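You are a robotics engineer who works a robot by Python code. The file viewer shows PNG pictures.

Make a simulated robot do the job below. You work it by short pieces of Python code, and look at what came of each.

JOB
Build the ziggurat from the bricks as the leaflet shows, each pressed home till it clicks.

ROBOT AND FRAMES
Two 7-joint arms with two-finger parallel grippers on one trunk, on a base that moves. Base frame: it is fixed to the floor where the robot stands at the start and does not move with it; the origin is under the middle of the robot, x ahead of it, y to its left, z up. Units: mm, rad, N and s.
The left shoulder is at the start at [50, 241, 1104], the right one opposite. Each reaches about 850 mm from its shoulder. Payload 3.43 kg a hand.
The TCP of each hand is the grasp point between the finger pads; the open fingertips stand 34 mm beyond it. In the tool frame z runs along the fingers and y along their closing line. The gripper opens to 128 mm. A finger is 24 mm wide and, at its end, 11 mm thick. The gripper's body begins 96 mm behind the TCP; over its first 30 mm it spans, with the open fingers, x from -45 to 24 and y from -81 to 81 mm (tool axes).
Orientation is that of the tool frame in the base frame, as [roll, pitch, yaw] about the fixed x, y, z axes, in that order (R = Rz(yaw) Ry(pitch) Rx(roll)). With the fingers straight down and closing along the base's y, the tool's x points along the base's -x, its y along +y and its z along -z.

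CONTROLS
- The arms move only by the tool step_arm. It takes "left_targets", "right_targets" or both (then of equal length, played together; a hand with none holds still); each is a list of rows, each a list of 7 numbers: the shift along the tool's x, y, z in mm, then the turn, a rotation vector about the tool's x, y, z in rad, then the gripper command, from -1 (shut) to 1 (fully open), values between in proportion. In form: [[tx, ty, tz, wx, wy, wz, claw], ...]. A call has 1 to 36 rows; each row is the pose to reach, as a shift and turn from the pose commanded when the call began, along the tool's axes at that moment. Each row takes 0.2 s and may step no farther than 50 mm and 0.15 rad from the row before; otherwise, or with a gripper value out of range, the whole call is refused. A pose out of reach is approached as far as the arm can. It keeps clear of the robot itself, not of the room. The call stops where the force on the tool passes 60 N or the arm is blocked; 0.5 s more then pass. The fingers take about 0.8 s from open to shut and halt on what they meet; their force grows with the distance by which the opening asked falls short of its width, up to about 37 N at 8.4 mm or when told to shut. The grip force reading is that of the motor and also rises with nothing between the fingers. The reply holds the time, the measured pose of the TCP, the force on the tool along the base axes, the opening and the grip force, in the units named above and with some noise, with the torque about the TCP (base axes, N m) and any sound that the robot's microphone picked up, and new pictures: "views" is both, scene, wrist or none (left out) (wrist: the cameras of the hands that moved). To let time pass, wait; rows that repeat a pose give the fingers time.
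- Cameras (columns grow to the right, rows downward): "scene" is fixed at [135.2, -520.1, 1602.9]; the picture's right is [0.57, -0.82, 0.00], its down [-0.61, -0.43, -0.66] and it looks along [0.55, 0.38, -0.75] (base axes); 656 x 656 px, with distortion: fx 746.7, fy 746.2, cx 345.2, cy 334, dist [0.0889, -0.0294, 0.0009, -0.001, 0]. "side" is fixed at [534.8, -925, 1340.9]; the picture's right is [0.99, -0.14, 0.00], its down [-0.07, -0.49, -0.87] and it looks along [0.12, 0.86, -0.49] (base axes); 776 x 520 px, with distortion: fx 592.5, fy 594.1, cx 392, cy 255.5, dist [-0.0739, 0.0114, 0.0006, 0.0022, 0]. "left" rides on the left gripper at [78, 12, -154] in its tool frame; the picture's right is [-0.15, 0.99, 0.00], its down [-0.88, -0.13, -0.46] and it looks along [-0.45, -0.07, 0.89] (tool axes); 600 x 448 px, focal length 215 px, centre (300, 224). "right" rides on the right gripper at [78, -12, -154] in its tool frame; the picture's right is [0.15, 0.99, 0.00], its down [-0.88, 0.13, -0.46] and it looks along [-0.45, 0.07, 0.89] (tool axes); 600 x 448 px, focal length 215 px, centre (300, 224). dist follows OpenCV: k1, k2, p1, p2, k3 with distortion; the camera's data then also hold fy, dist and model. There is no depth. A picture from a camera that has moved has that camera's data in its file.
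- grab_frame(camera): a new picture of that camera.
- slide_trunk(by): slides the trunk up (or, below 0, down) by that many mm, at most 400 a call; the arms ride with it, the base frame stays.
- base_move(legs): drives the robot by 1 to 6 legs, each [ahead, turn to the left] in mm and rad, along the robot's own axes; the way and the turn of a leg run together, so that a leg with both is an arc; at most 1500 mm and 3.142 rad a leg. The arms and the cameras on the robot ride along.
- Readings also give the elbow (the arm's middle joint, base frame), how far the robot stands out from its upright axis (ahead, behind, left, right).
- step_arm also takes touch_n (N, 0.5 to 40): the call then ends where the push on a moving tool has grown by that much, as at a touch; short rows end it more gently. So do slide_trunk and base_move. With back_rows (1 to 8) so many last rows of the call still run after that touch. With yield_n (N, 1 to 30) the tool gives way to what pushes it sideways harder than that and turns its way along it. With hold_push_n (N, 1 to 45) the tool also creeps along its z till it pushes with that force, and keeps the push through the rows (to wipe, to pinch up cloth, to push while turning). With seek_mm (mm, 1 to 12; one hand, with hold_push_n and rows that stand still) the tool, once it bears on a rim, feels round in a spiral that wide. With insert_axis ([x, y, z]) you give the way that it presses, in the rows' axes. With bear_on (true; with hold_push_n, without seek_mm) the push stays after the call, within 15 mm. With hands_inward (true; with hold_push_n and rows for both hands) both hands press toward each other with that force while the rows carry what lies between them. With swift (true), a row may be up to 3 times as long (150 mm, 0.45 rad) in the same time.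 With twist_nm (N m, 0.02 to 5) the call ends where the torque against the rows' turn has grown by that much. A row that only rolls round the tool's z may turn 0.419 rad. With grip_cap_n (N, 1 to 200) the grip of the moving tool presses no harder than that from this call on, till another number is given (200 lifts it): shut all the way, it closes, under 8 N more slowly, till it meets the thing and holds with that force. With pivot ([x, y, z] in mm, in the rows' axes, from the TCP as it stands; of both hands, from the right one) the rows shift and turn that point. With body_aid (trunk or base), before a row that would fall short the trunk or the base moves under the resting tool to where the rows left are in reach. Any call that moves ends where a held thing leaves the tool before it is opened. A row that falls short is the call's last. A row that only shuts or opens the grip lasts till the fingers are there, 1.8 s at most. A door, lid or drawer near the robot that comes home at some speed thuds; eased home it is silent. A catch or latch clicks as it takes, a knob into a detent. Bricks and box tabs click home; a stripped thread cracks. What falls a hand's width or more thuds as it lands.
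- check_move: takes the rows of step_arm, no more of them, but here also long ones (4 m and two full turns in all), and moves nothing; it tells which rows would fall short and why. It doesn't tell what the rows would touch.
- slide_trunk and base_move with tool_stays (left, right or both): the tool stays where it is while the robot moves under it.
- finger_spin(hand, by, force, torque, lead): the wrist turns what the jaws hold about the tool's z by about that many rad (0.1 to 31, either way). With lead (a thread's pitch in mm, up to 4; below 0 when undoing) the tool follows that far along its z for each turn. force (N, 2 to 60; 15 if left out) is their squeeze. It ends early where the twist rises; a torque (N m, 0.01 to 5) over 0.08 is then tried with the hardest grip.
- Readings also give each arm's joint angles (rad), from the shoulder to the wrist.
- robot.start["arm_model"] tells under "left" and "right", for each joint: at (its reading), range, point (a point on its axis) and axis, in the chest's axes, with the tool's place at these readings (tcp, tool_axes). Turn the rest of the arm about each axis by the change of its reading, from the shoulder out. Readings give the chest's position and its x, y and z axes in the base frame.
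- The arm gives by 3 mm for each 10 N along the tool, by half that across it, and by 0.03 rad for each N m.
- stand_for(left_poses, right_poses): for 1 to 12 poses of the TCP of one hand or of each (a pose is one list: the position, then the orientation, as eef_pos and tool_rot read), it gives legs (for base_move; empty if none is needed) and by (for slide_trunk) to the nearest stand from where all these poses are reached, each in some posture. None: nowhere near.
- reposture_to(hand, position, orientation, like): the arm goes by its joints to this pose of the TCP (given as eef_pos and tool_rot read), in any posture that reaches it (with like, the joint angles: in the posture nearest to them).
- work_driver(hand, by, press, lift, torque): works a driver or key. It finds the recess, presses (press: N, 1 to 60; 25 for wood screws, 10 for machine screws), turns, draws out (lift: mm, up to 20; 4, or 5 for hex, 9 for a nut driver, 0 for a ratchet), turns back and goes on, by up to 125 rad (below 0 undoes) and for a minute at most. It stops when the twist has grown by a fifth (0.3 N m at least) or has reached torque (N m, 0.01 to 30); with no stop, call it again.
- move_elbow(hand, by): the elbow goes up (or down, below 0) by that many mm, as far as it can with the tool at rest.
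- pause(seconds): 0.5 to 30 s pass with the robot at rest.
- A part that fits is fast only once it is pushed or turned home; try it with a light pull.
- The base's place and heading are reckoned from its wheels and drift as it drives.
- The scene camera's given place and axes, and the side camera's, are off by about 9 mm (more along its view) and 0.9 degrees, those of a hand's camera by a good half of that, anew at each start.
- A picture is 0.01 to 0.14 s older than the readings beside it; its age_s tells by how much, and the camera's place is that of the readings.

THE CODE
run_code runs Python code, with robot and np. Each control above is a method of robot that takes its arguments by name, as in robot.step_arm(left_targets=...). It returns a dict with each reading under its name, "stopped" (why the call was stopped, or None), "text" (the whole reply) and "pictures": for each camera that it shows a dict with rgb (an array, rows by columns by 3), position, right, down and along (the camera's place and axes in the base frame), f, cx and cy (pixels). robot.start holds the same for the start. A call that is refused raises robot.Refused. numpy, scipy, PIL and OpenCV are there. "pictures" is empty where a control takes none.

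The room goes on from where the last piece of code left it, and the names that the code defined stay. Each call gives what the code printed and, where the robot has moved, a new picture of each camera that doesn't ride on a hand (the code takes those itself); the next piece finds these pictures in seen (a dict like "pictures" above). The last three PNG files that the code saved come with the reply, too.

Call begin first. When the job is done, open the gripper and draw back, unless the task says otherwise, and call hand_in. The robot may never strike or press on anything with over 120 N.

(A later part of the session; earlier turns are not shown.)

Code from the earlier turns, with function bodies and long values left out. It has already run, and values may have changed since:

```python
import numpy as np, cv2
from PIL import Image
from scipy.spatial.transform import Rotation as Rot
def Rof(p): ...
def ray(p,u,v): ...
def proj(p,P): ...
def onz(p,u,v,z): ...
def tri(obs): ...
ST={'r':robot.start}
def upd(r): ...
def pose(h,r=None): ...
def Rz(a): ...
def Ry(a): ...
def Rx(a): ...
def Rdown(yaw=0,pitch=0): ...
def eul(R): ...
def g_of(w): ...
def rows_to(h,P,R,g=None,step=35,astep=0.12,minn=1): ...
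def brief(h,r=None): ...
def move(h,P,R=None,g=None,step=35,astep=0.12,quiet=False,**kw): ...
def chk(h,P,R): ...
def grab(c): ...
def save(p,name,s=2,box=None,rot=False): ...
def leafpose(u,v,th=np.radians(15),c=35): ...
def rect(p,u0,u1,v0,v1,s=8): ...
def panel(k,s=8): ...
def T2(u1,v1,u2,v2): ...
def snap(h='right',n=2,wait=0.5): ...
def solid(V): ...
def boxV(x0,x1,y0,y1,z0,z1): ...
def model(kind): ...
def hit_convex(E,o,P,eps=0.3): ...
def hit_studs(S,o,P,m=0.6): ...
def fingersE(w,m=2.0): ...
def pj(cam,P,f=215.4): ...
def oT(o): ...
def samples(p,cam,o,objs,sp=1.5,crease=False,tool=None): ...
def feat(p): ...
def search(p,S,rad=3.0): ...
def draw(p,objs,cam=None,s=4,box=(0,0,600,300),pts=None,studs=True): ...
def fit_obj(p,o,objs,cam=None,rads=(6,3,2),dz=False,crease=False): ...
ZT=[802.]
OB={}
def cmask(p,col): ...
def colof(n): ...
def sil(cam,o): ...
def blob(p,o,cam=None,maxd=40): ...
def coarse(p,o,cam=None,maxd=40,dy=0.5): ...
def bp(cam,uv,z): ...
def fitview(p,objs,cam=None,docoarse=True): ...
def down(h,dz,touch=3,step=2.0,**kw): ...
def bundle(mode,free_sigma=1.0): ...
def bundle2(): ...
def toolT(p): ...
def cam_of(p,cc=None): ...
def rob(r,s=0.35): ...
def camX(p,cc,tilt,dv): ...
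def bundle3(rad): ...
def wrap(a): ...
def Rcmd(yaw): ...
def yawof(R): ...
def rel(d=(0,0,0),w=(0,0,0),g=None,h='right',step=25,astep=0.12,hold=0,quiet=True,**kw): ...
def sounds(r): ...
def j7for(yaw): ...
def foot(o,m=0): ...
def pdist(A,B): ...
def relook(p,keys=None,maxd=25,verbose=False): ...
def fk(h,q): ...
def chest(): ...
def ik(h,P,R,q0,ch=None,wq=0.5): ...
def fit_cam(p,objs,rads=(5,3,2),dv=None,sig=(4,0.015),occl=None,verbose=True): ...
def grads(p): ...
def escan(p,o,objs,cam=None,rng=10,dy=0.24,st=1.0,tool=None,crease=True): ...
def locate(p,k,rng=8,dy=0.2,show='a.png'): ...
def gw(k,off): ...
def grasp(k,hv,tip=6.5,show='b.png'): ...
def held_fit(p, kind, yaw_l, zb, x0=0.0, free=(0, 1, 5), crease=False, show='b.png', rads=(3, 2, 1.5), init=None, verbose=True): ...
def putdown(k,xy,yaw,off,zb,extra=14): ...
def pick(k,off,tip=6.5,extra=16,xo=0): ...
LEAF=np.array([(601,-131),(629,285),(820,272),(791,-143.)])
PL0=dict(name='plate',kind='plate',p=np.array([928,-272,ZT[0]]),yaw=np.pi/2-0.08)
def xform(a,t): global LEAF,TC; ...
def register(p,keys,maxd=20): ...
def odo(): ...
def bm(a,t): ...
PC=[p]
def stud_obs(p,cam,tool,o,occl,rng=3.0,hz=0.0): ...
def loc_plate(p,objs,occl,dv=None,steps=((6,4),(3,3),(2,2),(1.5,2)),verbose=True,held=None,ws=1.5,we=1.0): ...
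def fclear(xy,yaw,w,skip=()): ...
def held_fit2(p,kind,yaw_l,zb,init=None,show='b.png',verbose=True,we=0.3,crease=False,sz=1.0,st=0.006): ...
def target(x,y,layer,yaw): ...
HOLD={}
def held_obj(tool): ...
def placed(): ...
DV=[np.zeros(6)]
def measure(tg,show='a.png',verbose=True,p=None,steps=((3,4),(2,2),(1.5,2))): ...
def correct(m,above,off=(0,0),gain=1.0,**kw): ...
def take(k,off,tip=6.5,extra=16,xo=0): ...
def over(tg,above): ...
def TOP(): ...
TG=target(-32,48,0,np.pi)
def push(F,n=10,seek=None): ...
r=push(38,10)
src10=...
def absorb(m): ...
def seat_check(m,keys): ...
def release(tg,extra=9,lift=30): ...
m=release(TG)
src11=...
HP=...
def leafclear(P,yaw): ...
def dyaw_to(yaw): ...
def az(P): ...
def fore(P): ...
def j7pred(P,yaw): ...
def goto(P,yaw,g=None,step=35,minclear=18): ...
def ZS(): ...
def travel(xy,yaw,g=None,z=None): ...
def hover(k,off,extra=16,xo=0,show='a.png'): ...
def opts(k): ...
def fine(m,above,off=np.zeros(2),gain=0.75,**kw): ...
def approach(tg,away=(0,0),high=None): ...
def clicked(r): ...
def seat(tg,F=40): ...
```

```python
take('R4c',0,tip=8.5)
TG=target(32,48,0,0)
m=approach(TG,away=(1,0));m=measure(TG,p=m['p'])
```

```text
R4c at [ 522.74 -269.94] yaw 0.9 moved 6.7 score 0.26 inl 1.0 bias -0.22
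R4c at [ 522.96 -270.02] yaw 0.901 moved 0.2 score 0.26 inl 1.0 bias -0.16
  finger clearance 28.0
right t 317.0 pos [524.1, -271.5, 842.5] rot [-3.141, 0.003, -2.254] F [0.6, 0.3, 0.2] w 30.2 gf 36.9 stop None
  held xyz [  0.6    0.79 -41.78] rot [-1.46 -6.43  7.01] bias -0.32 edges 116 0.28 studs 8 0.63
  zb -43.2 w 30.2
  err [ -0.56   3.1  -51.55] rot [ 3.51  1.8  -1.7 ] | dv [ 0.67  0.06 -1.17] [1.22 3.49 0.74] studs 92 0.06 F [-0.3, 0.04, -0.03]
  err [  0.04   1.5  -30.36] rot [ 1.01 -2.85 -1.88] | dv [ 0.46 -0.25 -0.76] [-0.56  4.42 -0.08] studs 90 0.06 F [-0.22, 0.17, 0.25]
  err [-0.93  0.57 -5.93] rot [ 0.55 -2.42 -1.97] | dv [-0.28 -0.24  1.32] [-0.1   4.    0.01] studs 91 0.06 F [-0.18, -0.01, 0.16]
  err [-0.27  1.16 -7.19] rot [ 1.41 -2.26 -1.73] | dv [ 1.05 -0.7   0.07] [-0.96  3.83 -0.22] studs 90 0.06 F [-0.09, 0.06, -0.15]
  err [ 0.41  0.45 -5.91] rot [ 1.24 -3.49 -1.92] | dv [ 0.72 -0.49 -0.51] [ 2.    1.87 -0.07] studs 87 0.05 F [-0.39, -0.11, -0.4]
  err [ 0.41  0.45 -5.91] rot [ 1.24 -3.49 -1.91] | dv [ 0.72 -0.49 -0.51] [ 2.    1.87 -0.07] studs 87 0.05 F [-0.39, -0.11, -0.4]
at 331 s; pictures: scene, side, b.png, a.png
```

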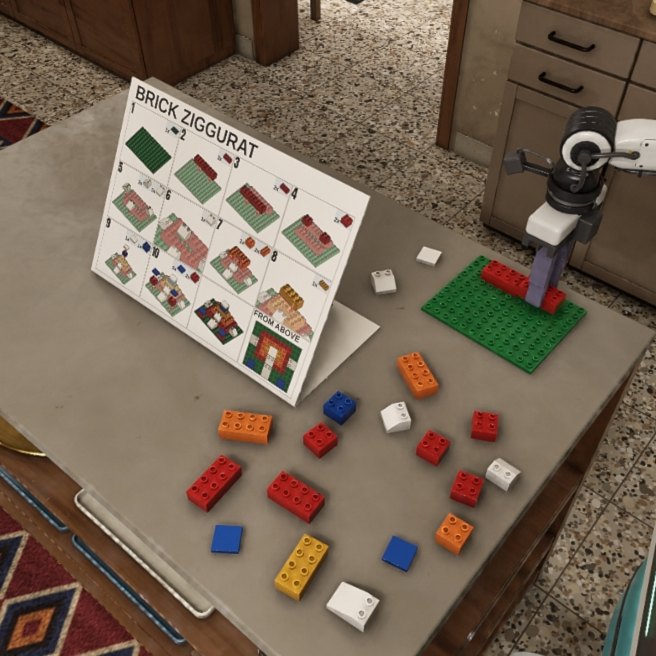

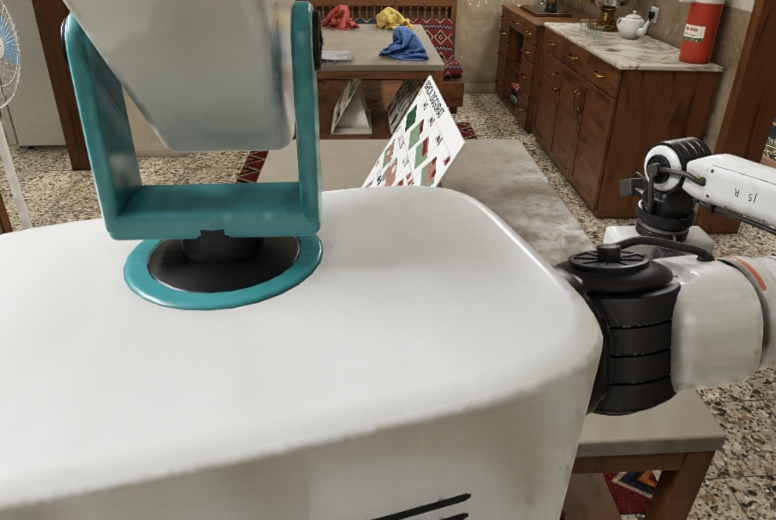

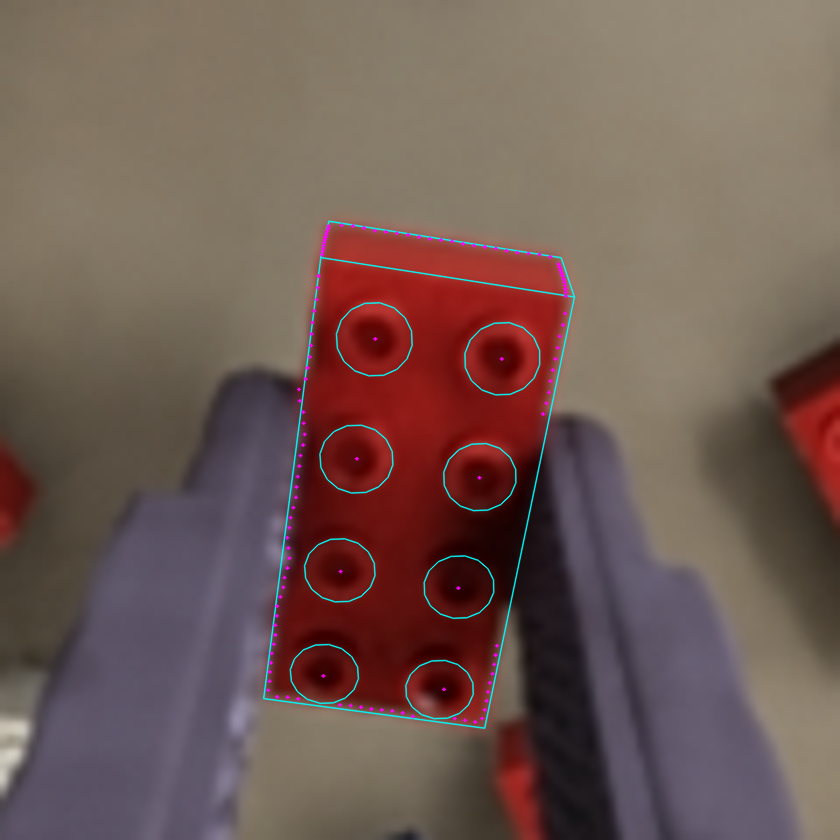

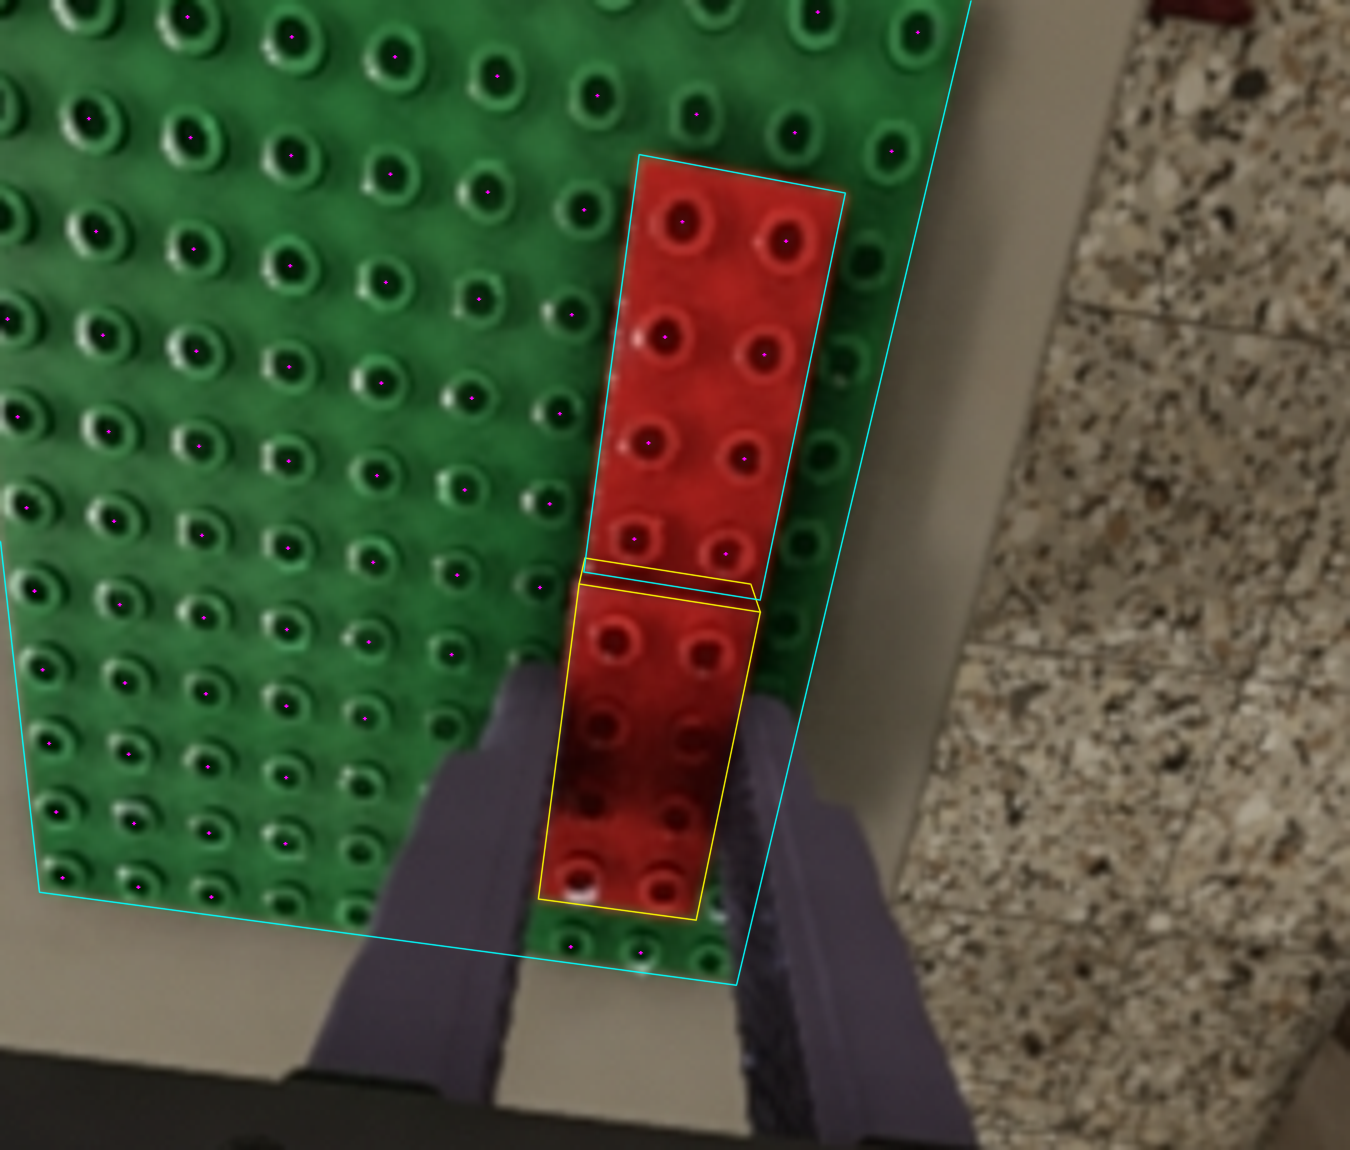

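```python
c=seat(TG,40);print('click',c)
if c: m=release(TG)
```

```text
right t 332.7 pos [941.2, -280.6, 849.8] rot [3.138, -0.008, 1.498] F [0.8, -1.2, 3.8] w 30.2 gf 37.1 stop None
  err [-0.19  0.85 -1.78] rot [ 0.72 -2.61  2.76] | dv [ 0.39 -1.    1.06] [-1.31  3.27  0.28] studs 91 0.05 F [-0.05, -0.37, 4.94]
right t 335.8 pos [939.6, -280.4, 846.8] rot [3.138, -0.015, 1.498] F [1.9, -5.1, 39.8] w 30.7 gf 37.6 stop None
  >> heard: click
  err [-0.32  0.5   2.13] rot [-8.22 -0.9   3.86] | dv [ 2.04 -1.23  0.25] [ 0.64  2.05 -0.8 ] studs 87 0.05 F [1.22, -5.45, 40.61]
click True
right t 338.1 pos [939.9, -280.3, 846.8] rot [3.139, -0.014, 1.498] F [-1.3, -1.2, 3.0] w 30.4 gf 37.2 stop None
  seat R4c studs 8 shift [-0.15  0.13] max 0.62 as height -0.32
  plate dv [ 1.3  -1.81 -0.13] [-1.18  1.16 -1.39]
at 341 s; pictures: scene, side, a.png
```

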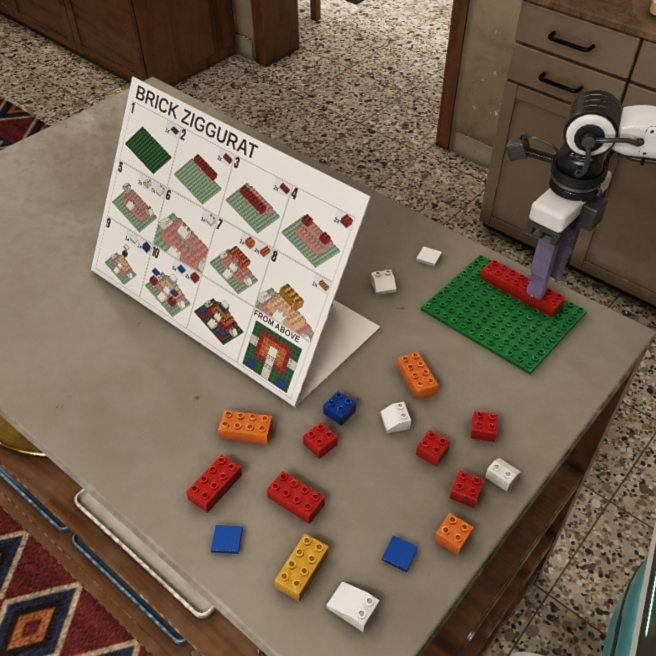

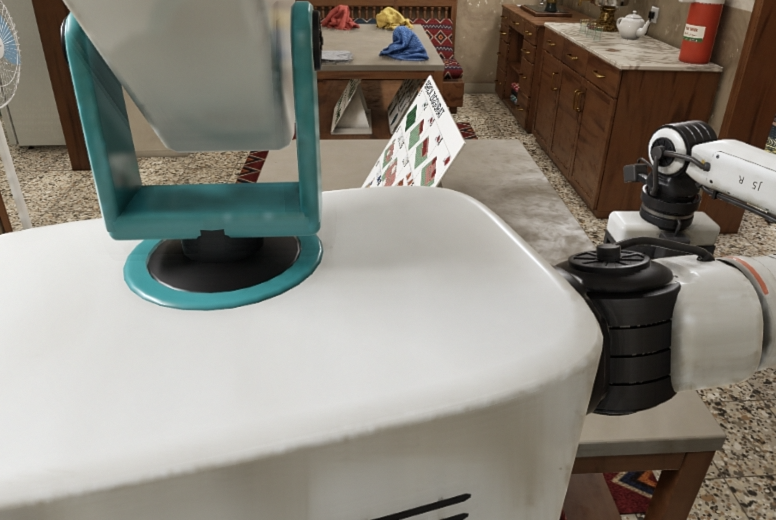

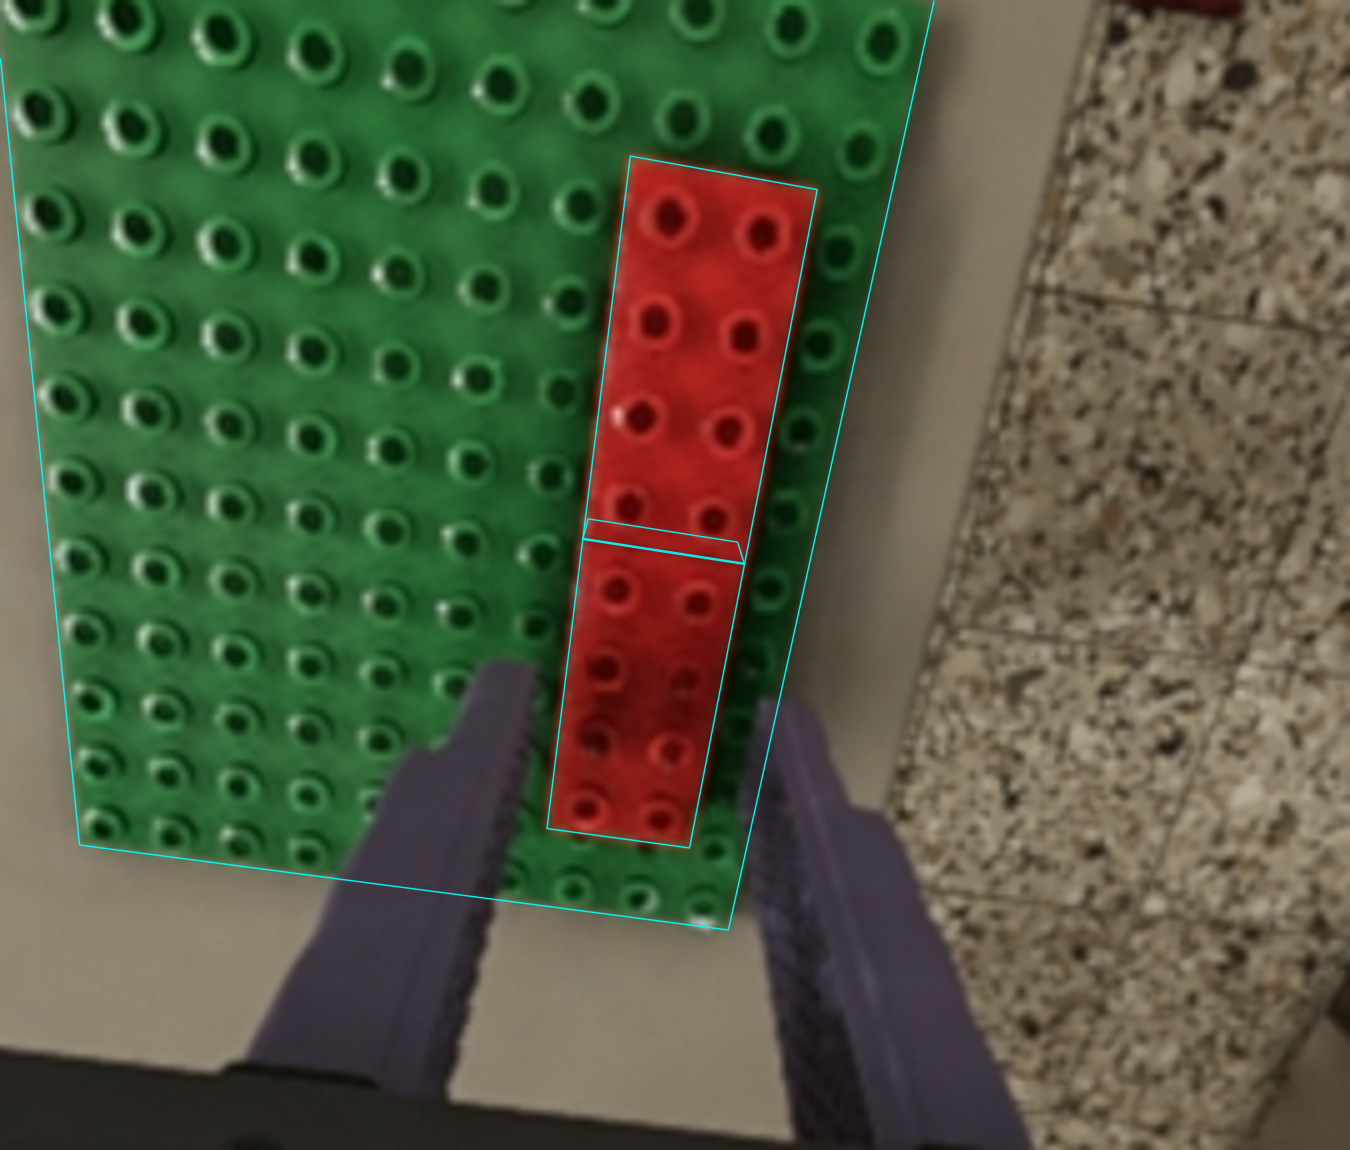

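```python
take('R4a',np.pi,tip=8.5)
TG=target(-32,-16,0,np.pi)
m=approach(TG,high=30)
c=seat(TG,40);print('click',c)
if c: m=release(TG)
```

```text
R4a at [ 457.7  -199.38] yaw 1.621 moved 2.4 score 0.25 inl 0.96 bias -0.24
R4a at [ 457.99 -199.47] yaw 1.618 moved 0.3 score 0.26 inl 1.0 bias -0.27
  finger clearance 27.9
right t 351.3 pos [457.8, -200.1, 840.6] rot [3.14, -0.004, 1.606] F [-0.9, -0.1, -0.6] w 30.5 gf 37.0 stop None
  held xyz [ -2.11   0.46 -39.86] rot [ 1.46 -6.59 13.94] bias -0.58 edges 117 0.16 studs 8 0.65
  zb -41.4 w 30.5
  err [  0.71  -1.09 -53.45] rot [ 3.28  6.72 -0.53] | dv [-2.2   0.03  0.5 ] [ 0.49 -3.44  0.02] studs 46 0.06 F [0.26, 0.24, -0.15]
  err [ -0.18   0.09 -30.27] rot [ 3.73 -8.88  0.65] | dv [-1.18 -0.03  1.22] [ 0.11 -0.07 -0.21] studs 44 0.07 F [-0.06, -0.32, -0.38]
  err [ 0.22 -0.99 -9.08] rot [ 1.98 -7.14 -0.84] | dv [-1.25  0.68 -0.48] [ 1.87 -1.81  1.27] studs 40 0.07 F [0.02, 0.14, -0.24]
  err [-0.95  0.16 -6.69] rot [ 4.82 -7.91 -0.16] | dv [-1.85  0.84 -0.06] [-0.98 -1.04  0.6 ] studs 39 0.08 F [0.26, -0.36, -0.19]
  err [-0.91  0.14 -5.6 ] rot [ 3.08 -9.39 -0.01] | dv [-1.73  1.39  0.85] [0.76 0.44 0.44] studs 39 0.06 F [-0.01, 0.31, -0.18]
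  err [ 1.18 -0.2  -5.62] rot [-1.25 -0.83 -0.74] | dv [-2.26 -0.64  0.96] [ 0.64 -0.76  1.21] studs 40 0.08 F [-0.06, 0.03, -0.43]
  err [ 0.43  0.63 -5.55] rot [-2.33 -1.83 -0.04] | dv [-1.68  0.38  0.99] [1.71 0.24 0.51] studs 39 0.06 F [-0.04, -0.09, 0.2]
  err [-0.33 -0.08 -5.51] rot [-1.52 -2.47 -0.01] | dv [-0.49  0.03  0.65] [0.9  0.88 0.48] studs 39 0.07 F [-0.13, -0.04, -0.29]
right t 368.9 pos [881.4, -213.1, 852.2] rot [-3.14, -0.01, 1.495] F [0.3, -0.1, 5.5] w 30.5 gf 37.0 stop None
  err [-0.08 -0.19 -4.04] rot [-4.07  0.3  -0.42] | dv [-1.04 -0.76 -1.03] [ 1.46 -1.74  0.88] studs 39 0.06 F [0.41, -0.8, 5.91]
  err [-0.09 -0.17 -4.  ] rot [-3.62  0.38 -0.34] | dv [-0.34 -0.76 -0.06] [ 1.02 -1.82  0.81] studs 39 0.07 F [-0.01, -0.42, 2.31]
  err [-0.09 -0.18 -4.03] rot [-3.32  0.36 -0.69] | dv [-0.43 -0.74 -0.04] [ 2.7  -1.96  1.15] studs 39 0.07 F [-0.34, 0.19, 0.24]
right t 373.2 pos [880.8, -213.1, 851.2] rot [-3.14, -0.01, 1.495] F [-0.4, -1.4, 6.5] w 30.5 gf 37.2 stop None
  err [-0.08 -0.18 -3.99] rot [-3.89  0.5  -0.67] | dv [-0.45 -0.77 -0.08] [ 1.28 -1.94  1.14] studs 39 0.07 F [0.46, -0.61, 5.69]
  err [-0.09 -0.17 -3.97] rot [-3.    0.29 -1.13] | dv [-1.74  0.86  0.  ] [ 2.39 -1.89  1.59] studs 39 0.08 F [-0.41, -0.01, 0.01]
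  err [-0.09 -0.17 -3.98] rot [-3.15  0.1  -1.14] | dv [-0.93  1.35  0.01] [ 2.54 -1.69  1.6 ] studs 39 0.08 F [0.37, 0.31, 0.05]
right t 377.5 pos [880.7, -213.5, 850.4] rot [-3.14, -0.01, 1.495] F [1.3, 0.4, 6.1] w 30.5 gf 36.8 stop None
  err [-0.08 -0.17 -3.88] rot [-4.2   0.8  -0.93] | dv [-0.36 -0.39  0.61] [ 1.59 -2.25  1.4 ] studs 39 0.07 F [0.51, -0.87, 5.66]
  err [-0.08 -0.18 -3.88] rot [-4.61 -0.51 -1.  ] | dv [-0.11 -0.19  0.61] [ 2.   -0.94  1.47] studs 39 0.07 F [-0.97, -0.37, 1.91]
  err [-0.08 -0.17 -3.86] rot [-4.25  0.17 -1.14] | dv [-0.14 -0.19  0.59] [ 1.65 -1.62  1.61] studs 39 0.07 F [-0.36, 0.08, 0.11]
right t 381.6 pos [880.5, -213.7, 850.4] rot [-3.14, -0.01, 1.495] F [0.3, 0.5, 6.2] w 30.5 gf 36.8 stop None
  err [-0.08 -0.17 -3.82] rot [-4.9   0.89 -1.26] | dv [-0.16 -0.21  0.55] [ 2.29 -2.33  1.73] studs 39 0.07 F [0.88, -0.67, 5.85]
  err [-0.08 -0.16 -3.93] rot [ 2.27  4.7  -0.78] | dv [-1.62  0.86 -0.93] [ 1.5  -1.42 10.28] studs 39 0.07 F [-0.08, -0.43, 0.19]
  err [-0.08 -0.15 -3.94] rot [ 2.79  4.94 -0.78] | dv [-1.63  0.77 -0.92] [ 0.98 -1.66 10.28] studs 39 0.07 F [0.1, -0.02, -0.24]
Traceback (most recent call last):
  File "code54", line 5, in <module>
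    c=seat(TG,40);print('click',c)
RuntimeError: not engaged
at 384 s; pictures: scene, side, a.png, b.png
```

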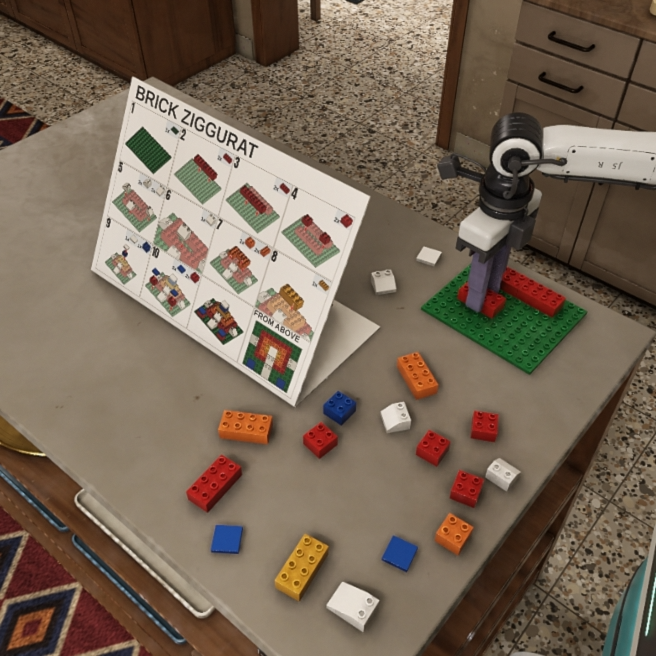

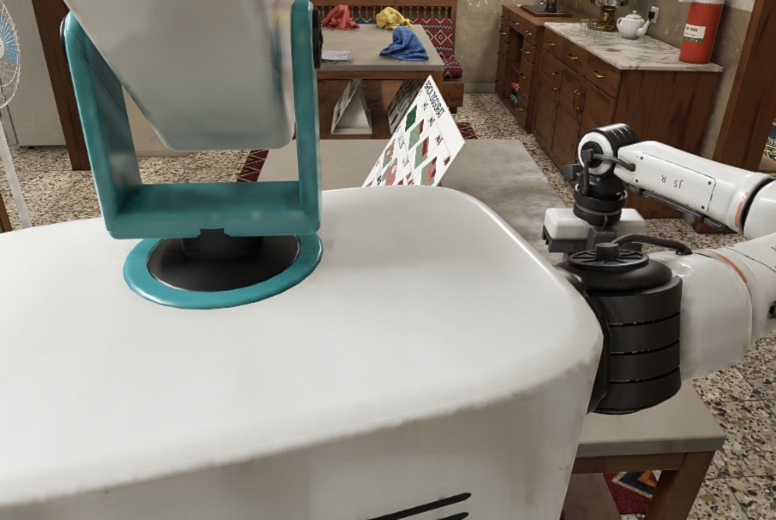

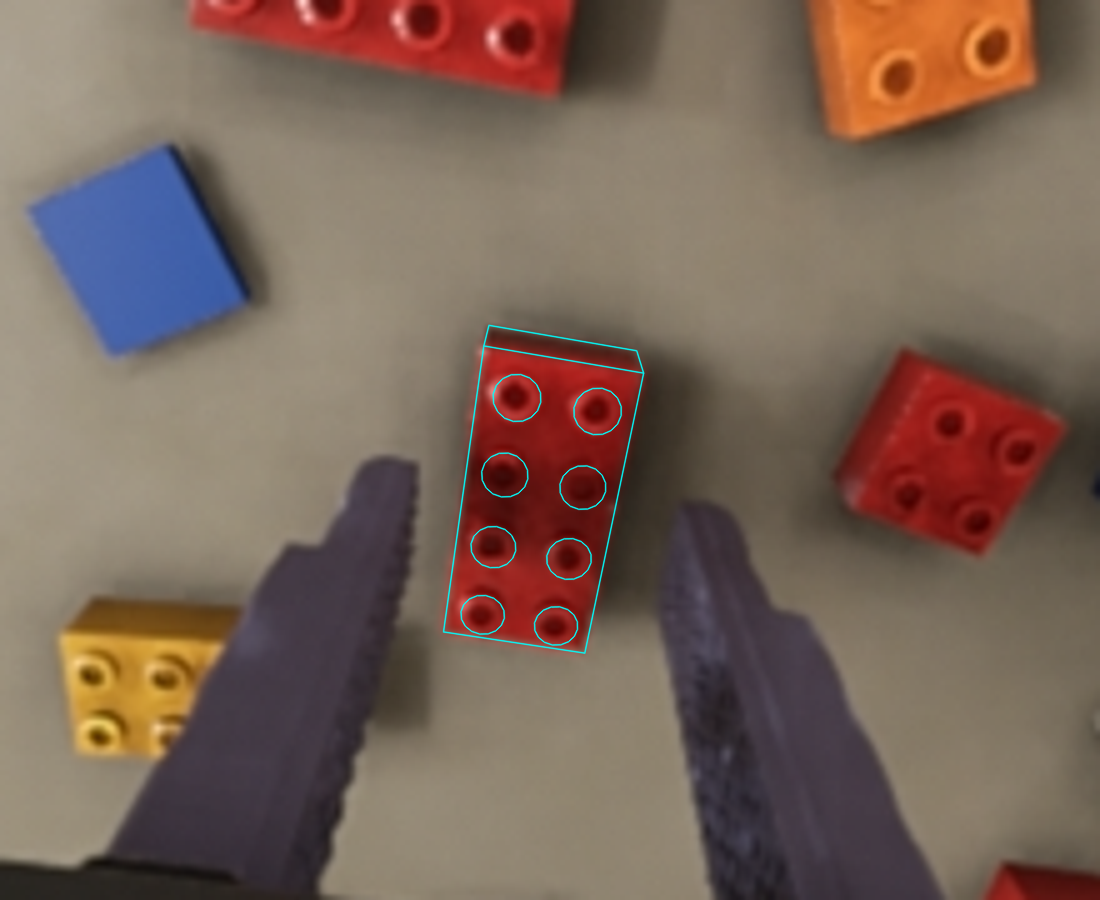

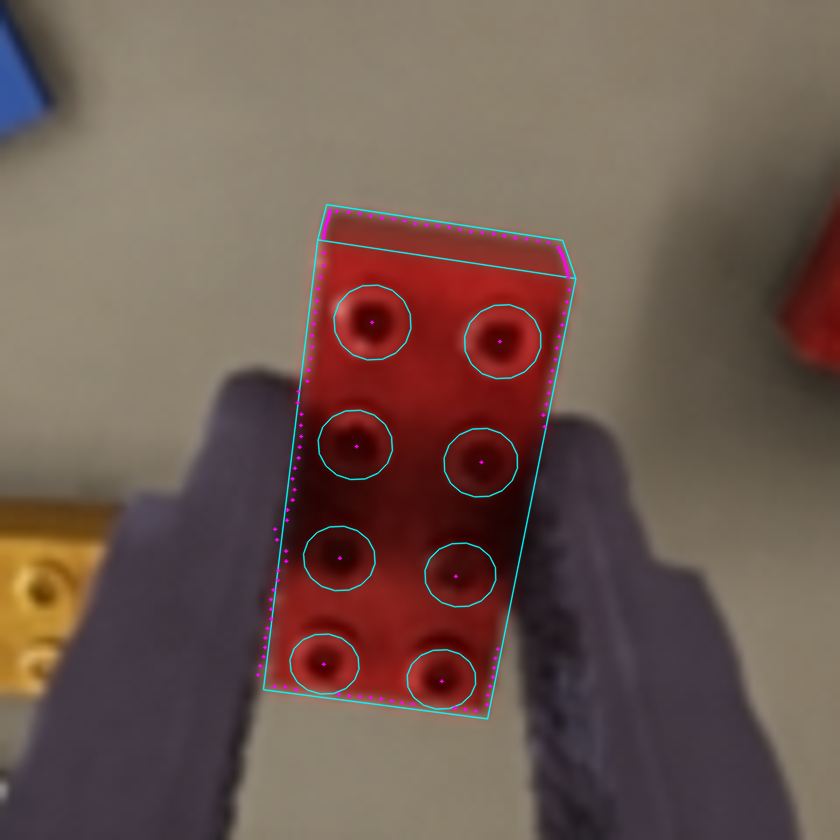

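```python
r=push(15,8);m=measure(TG,show=None)
r=push(40,12);c=clicked(r);m=measure(TG)
print('click',c)
if c: m=release(TG)
```

```text
right t 385.8 pos [881.7, -214.5, 851.6] rot [3.137, -0.008, 1.487] F [1.5, -2.9, 15.1] w 30.5 gf 36.6 stop None
  err [-0.04 -0.21 -3.68] rot [-1.18  5.32  0.28] | dv [-1.59  0.67 -0.78] [ 1.04 -0.75  8.24] studs 39 0.06 F [1.1, -2.18, 15.74]
right t 388.9 pos [881.5, -213.8, 846.8] rot [3.136, -0.016, 1.488] F [2.6, -6.9, 38.1] w 30.5 gf 36.7 stop None
  >> heard: click
  err [-0.12 -0.45 -0.13] rot [-8.09  4.12  0.24] | dv [-1.26  0.04  0.45] [0.06 2.06 7.32] studs 39 0.07 F [2.38, -6.81, 38.01]
click True
right t 391.3 pos [881.1, -213.9, 847.2] rot [3.136, -0.013, 1.486] F [-0.9, 0.1, 2.5] w 30.5 gf 36.9 stop None
  seat R4a studs 8 shift [-0.04 -0.07] max 0.54 as height 0.21
  plate dv [-1.25  0.21  1.16] [ 1.92 -0.2   8.06]
at 394 s; pictures: scene, side, a.png
```

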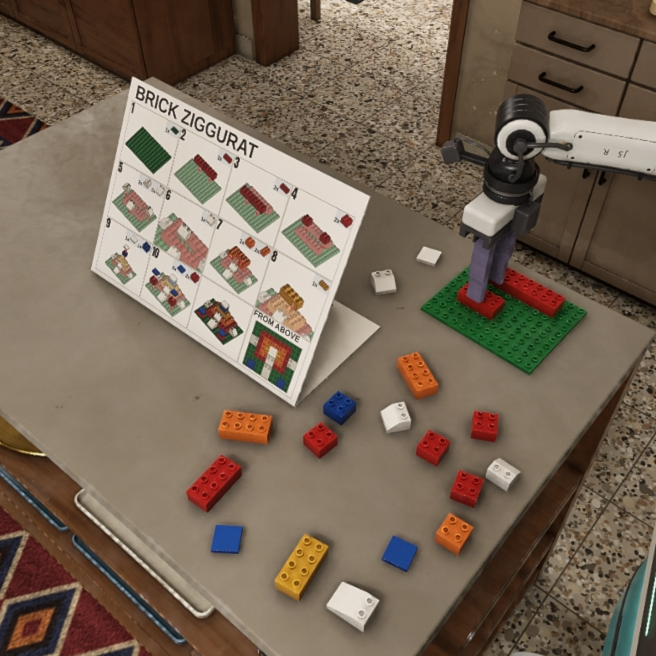

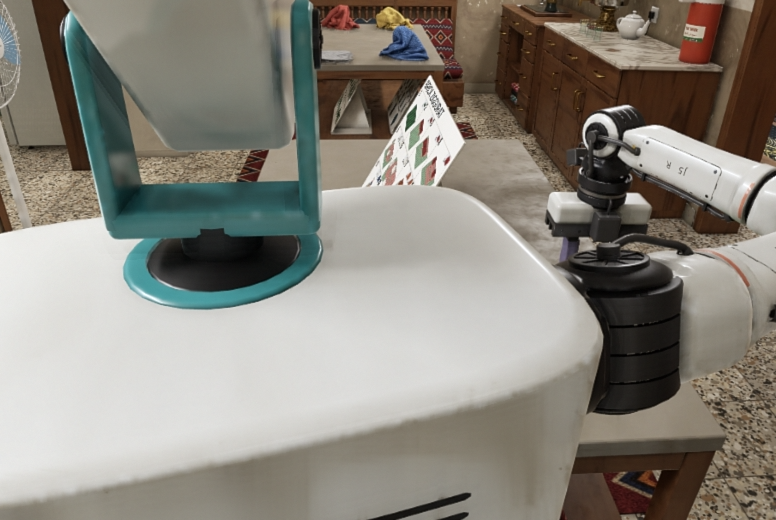

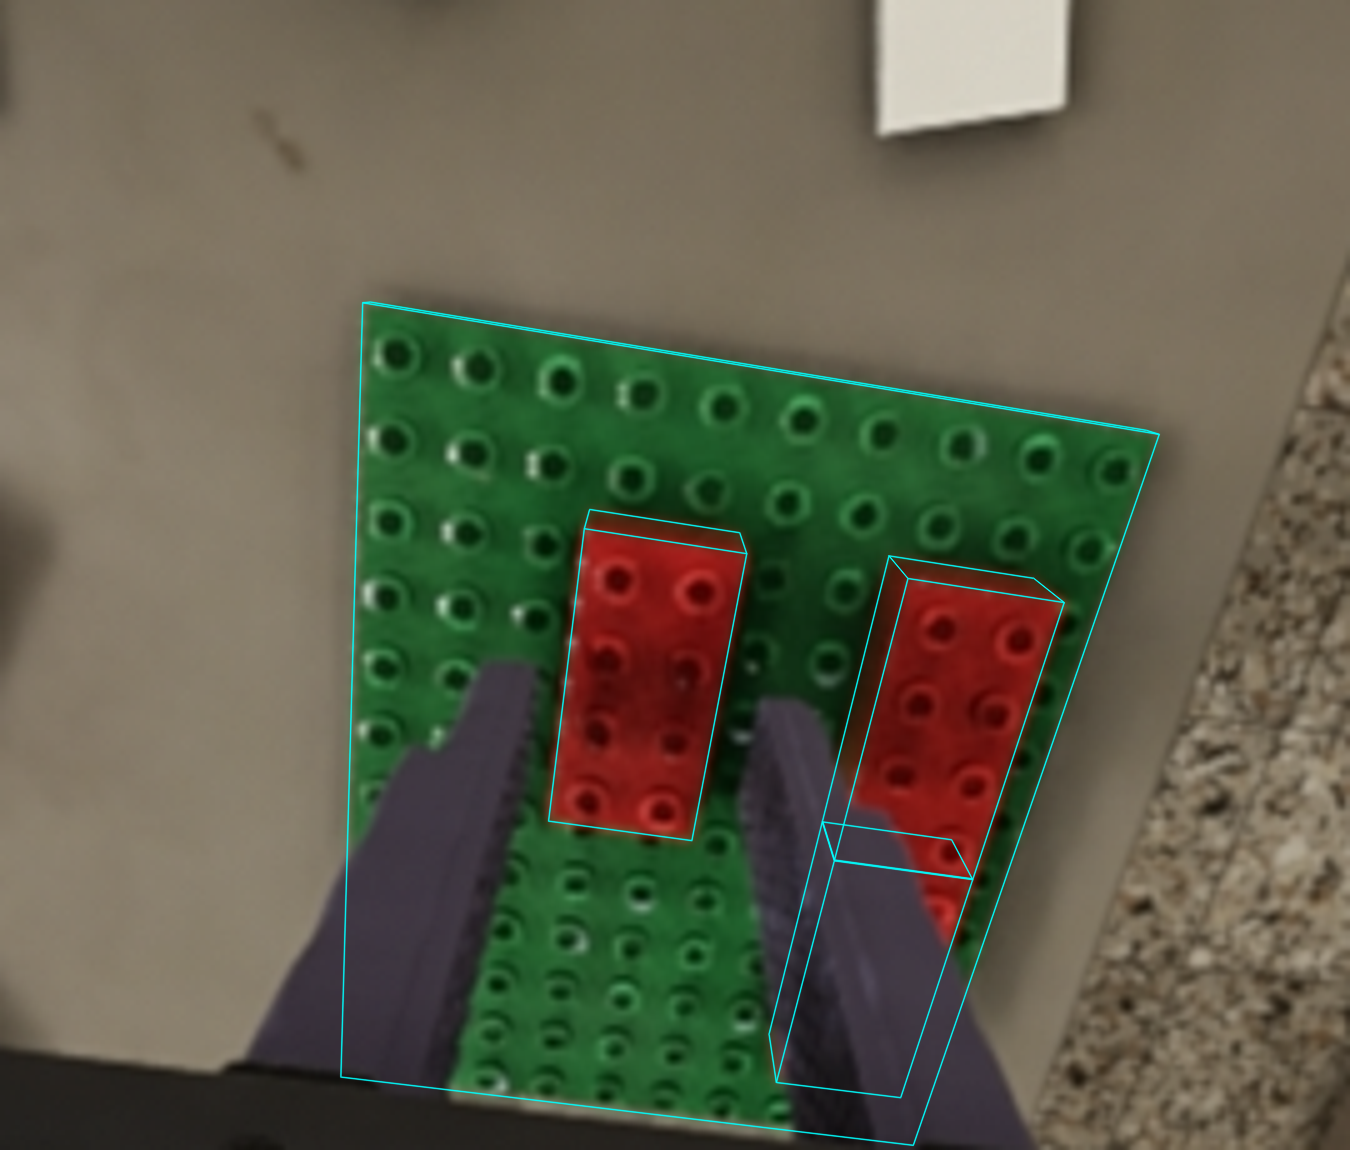

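```python
def seat(tg,F=40):
    for i in range(4):
        r=push(6,8);m=measure(tg,show=None)
        if clicked(r): return True
        if m['d'][2]>-5.5 and np.linalg.norm(m['d'][:2])<1.0: break
        rel([0,0,3.5]);m=measure(tg,show=None);fine(m,5.5,gain=0.8);m=measure(tg,show=None)
    else: raise RuntimeError('not engaged')
    r=push(F,12);c=clicked(r);m=measure(tg)
    return c
take('R4b',0,tip=8.5)
TG=target(32,-16,0,0)
m=approach(TG,away=(1,0))
c=seat(TG,40);print('click',c)
if c: m=release(TG)
```

```text
R4b at [ 412.52 -107.44] yaw 0.049 moved 0.9 score 0.26 inl 1.0 bias -0.22
R4b at [ 411.96 -108.  ] yaw 0.047 moved 0.8 score 0.24 inl 1.0 bias -0.2
R4b at [ 411.69 -108.25] yaw 0.047 moved 0.4 score 0.24 inl 1.0 bias -0.24
  finger clearance 24.0
right t 406.6 pos [409.8, -107.0, 839.8] rot [-3.141, -0.001, -3.106] F [0.0, -0.4, -0.8] w 30.6 gf 37.5 stop None
  held xyz [  0.56   0.65 -40.12] rot [ 0.66 -6.67 10.54] bias -0.45 edges 112 0.23 studs 8 0.43
  zb -40.5 w 30.6
  err [ -0.15   0.1  -51.39] rot [ 7.08 -0.26 -1.46] | dv [-0.23 -0.19  0.32] [0.72 2.39 1.28] studs 74 0.07 F [-0.09, -0.08, 0.21]
  err [  0.6    2.01 -31.88] rot [ 7.66  1.9  -0.9 ] | dv [ 1.53  0.63 -0.1 ] [-1.86  0.39  0.73] studs 74 0.08 F [-0.17, -0.3, -0.32]
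  err [ 0.18  3.14 -8.53] rot [ 7.27  0.57 -0.85] | dv [1.   0.48 0.25] [0.53 1.56 0.67] studs 72 0.05 F [-0.37, -0.18, -0.21]
  err [ 0.41 -0.33 -6.41] rot [ 7.53  1.11 -1.4 ] | dv [ 0.95  0.06 -1.36] [0.26 1.02 1.22] studs 68 0.07 F [0.33, -0.03, 0.1]
  err [ 0.05  1.43 -6.49] rot [ 7.85  0.81 -0.87] | dv [1.12 1.11 0.81] [-0.06  1.32  0.69] studs 73 0.07 F [-0.06, 0.1, 0.2]
  err [-0.03  0.   -5.36] rot [ 7.27  1.27 -1.26] | dv [ 0.38 -0.68 -0.11] [0.53 0.86 1.08] studs 68 0.06 F [0.35, 0.0, 0.08]
right t 423.8 pos [876.2, -275.5, 850.7] rot [3.136, 0.0, 1.491] F [1.9, -1.8, 6.3] w 30.6 gf 37.2 stop None
  err [-0.24  0.07 -3.22] rot [7.8  2.49 0.11] | dv [ 1.04  0.37 -0.05] [ 0.16  1.63 -0.29] studs 68 0.06 F [1.22, -1.96, 7.14]
right t 426.9 pos [875.9, -275.4, 846.0] rot [3.134, -0.015, 1.489] F [1.9, -7.2, 38.5] w 30.6 gf 36.8 stop None
  >> heard: click
  err [-0.29 -0.22  0.58] rot [-5.81  6.13  1.61] | dv [1.25 0.12 0.84] [-1.01  1.2   2.3 ] studs 67 0.06 F [2.13, -6.63, 37.22]
click True
right t 429.4 pos [875.9, -274.9, 846.0] rot [3.137, -0.013, 1.491] F [-0.1, 0.6, 1.5] w 30.6 gf 36.8 stop None
  seat R4b studs 8 shift [0.1 0.1] max 0.63 as height -0.22
  plate dv [ 1.04 -0.2   0.9 ] [-1.74  0.7  -0.85]
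at 433 s; pictures: scene, side, b.png, a.png
```

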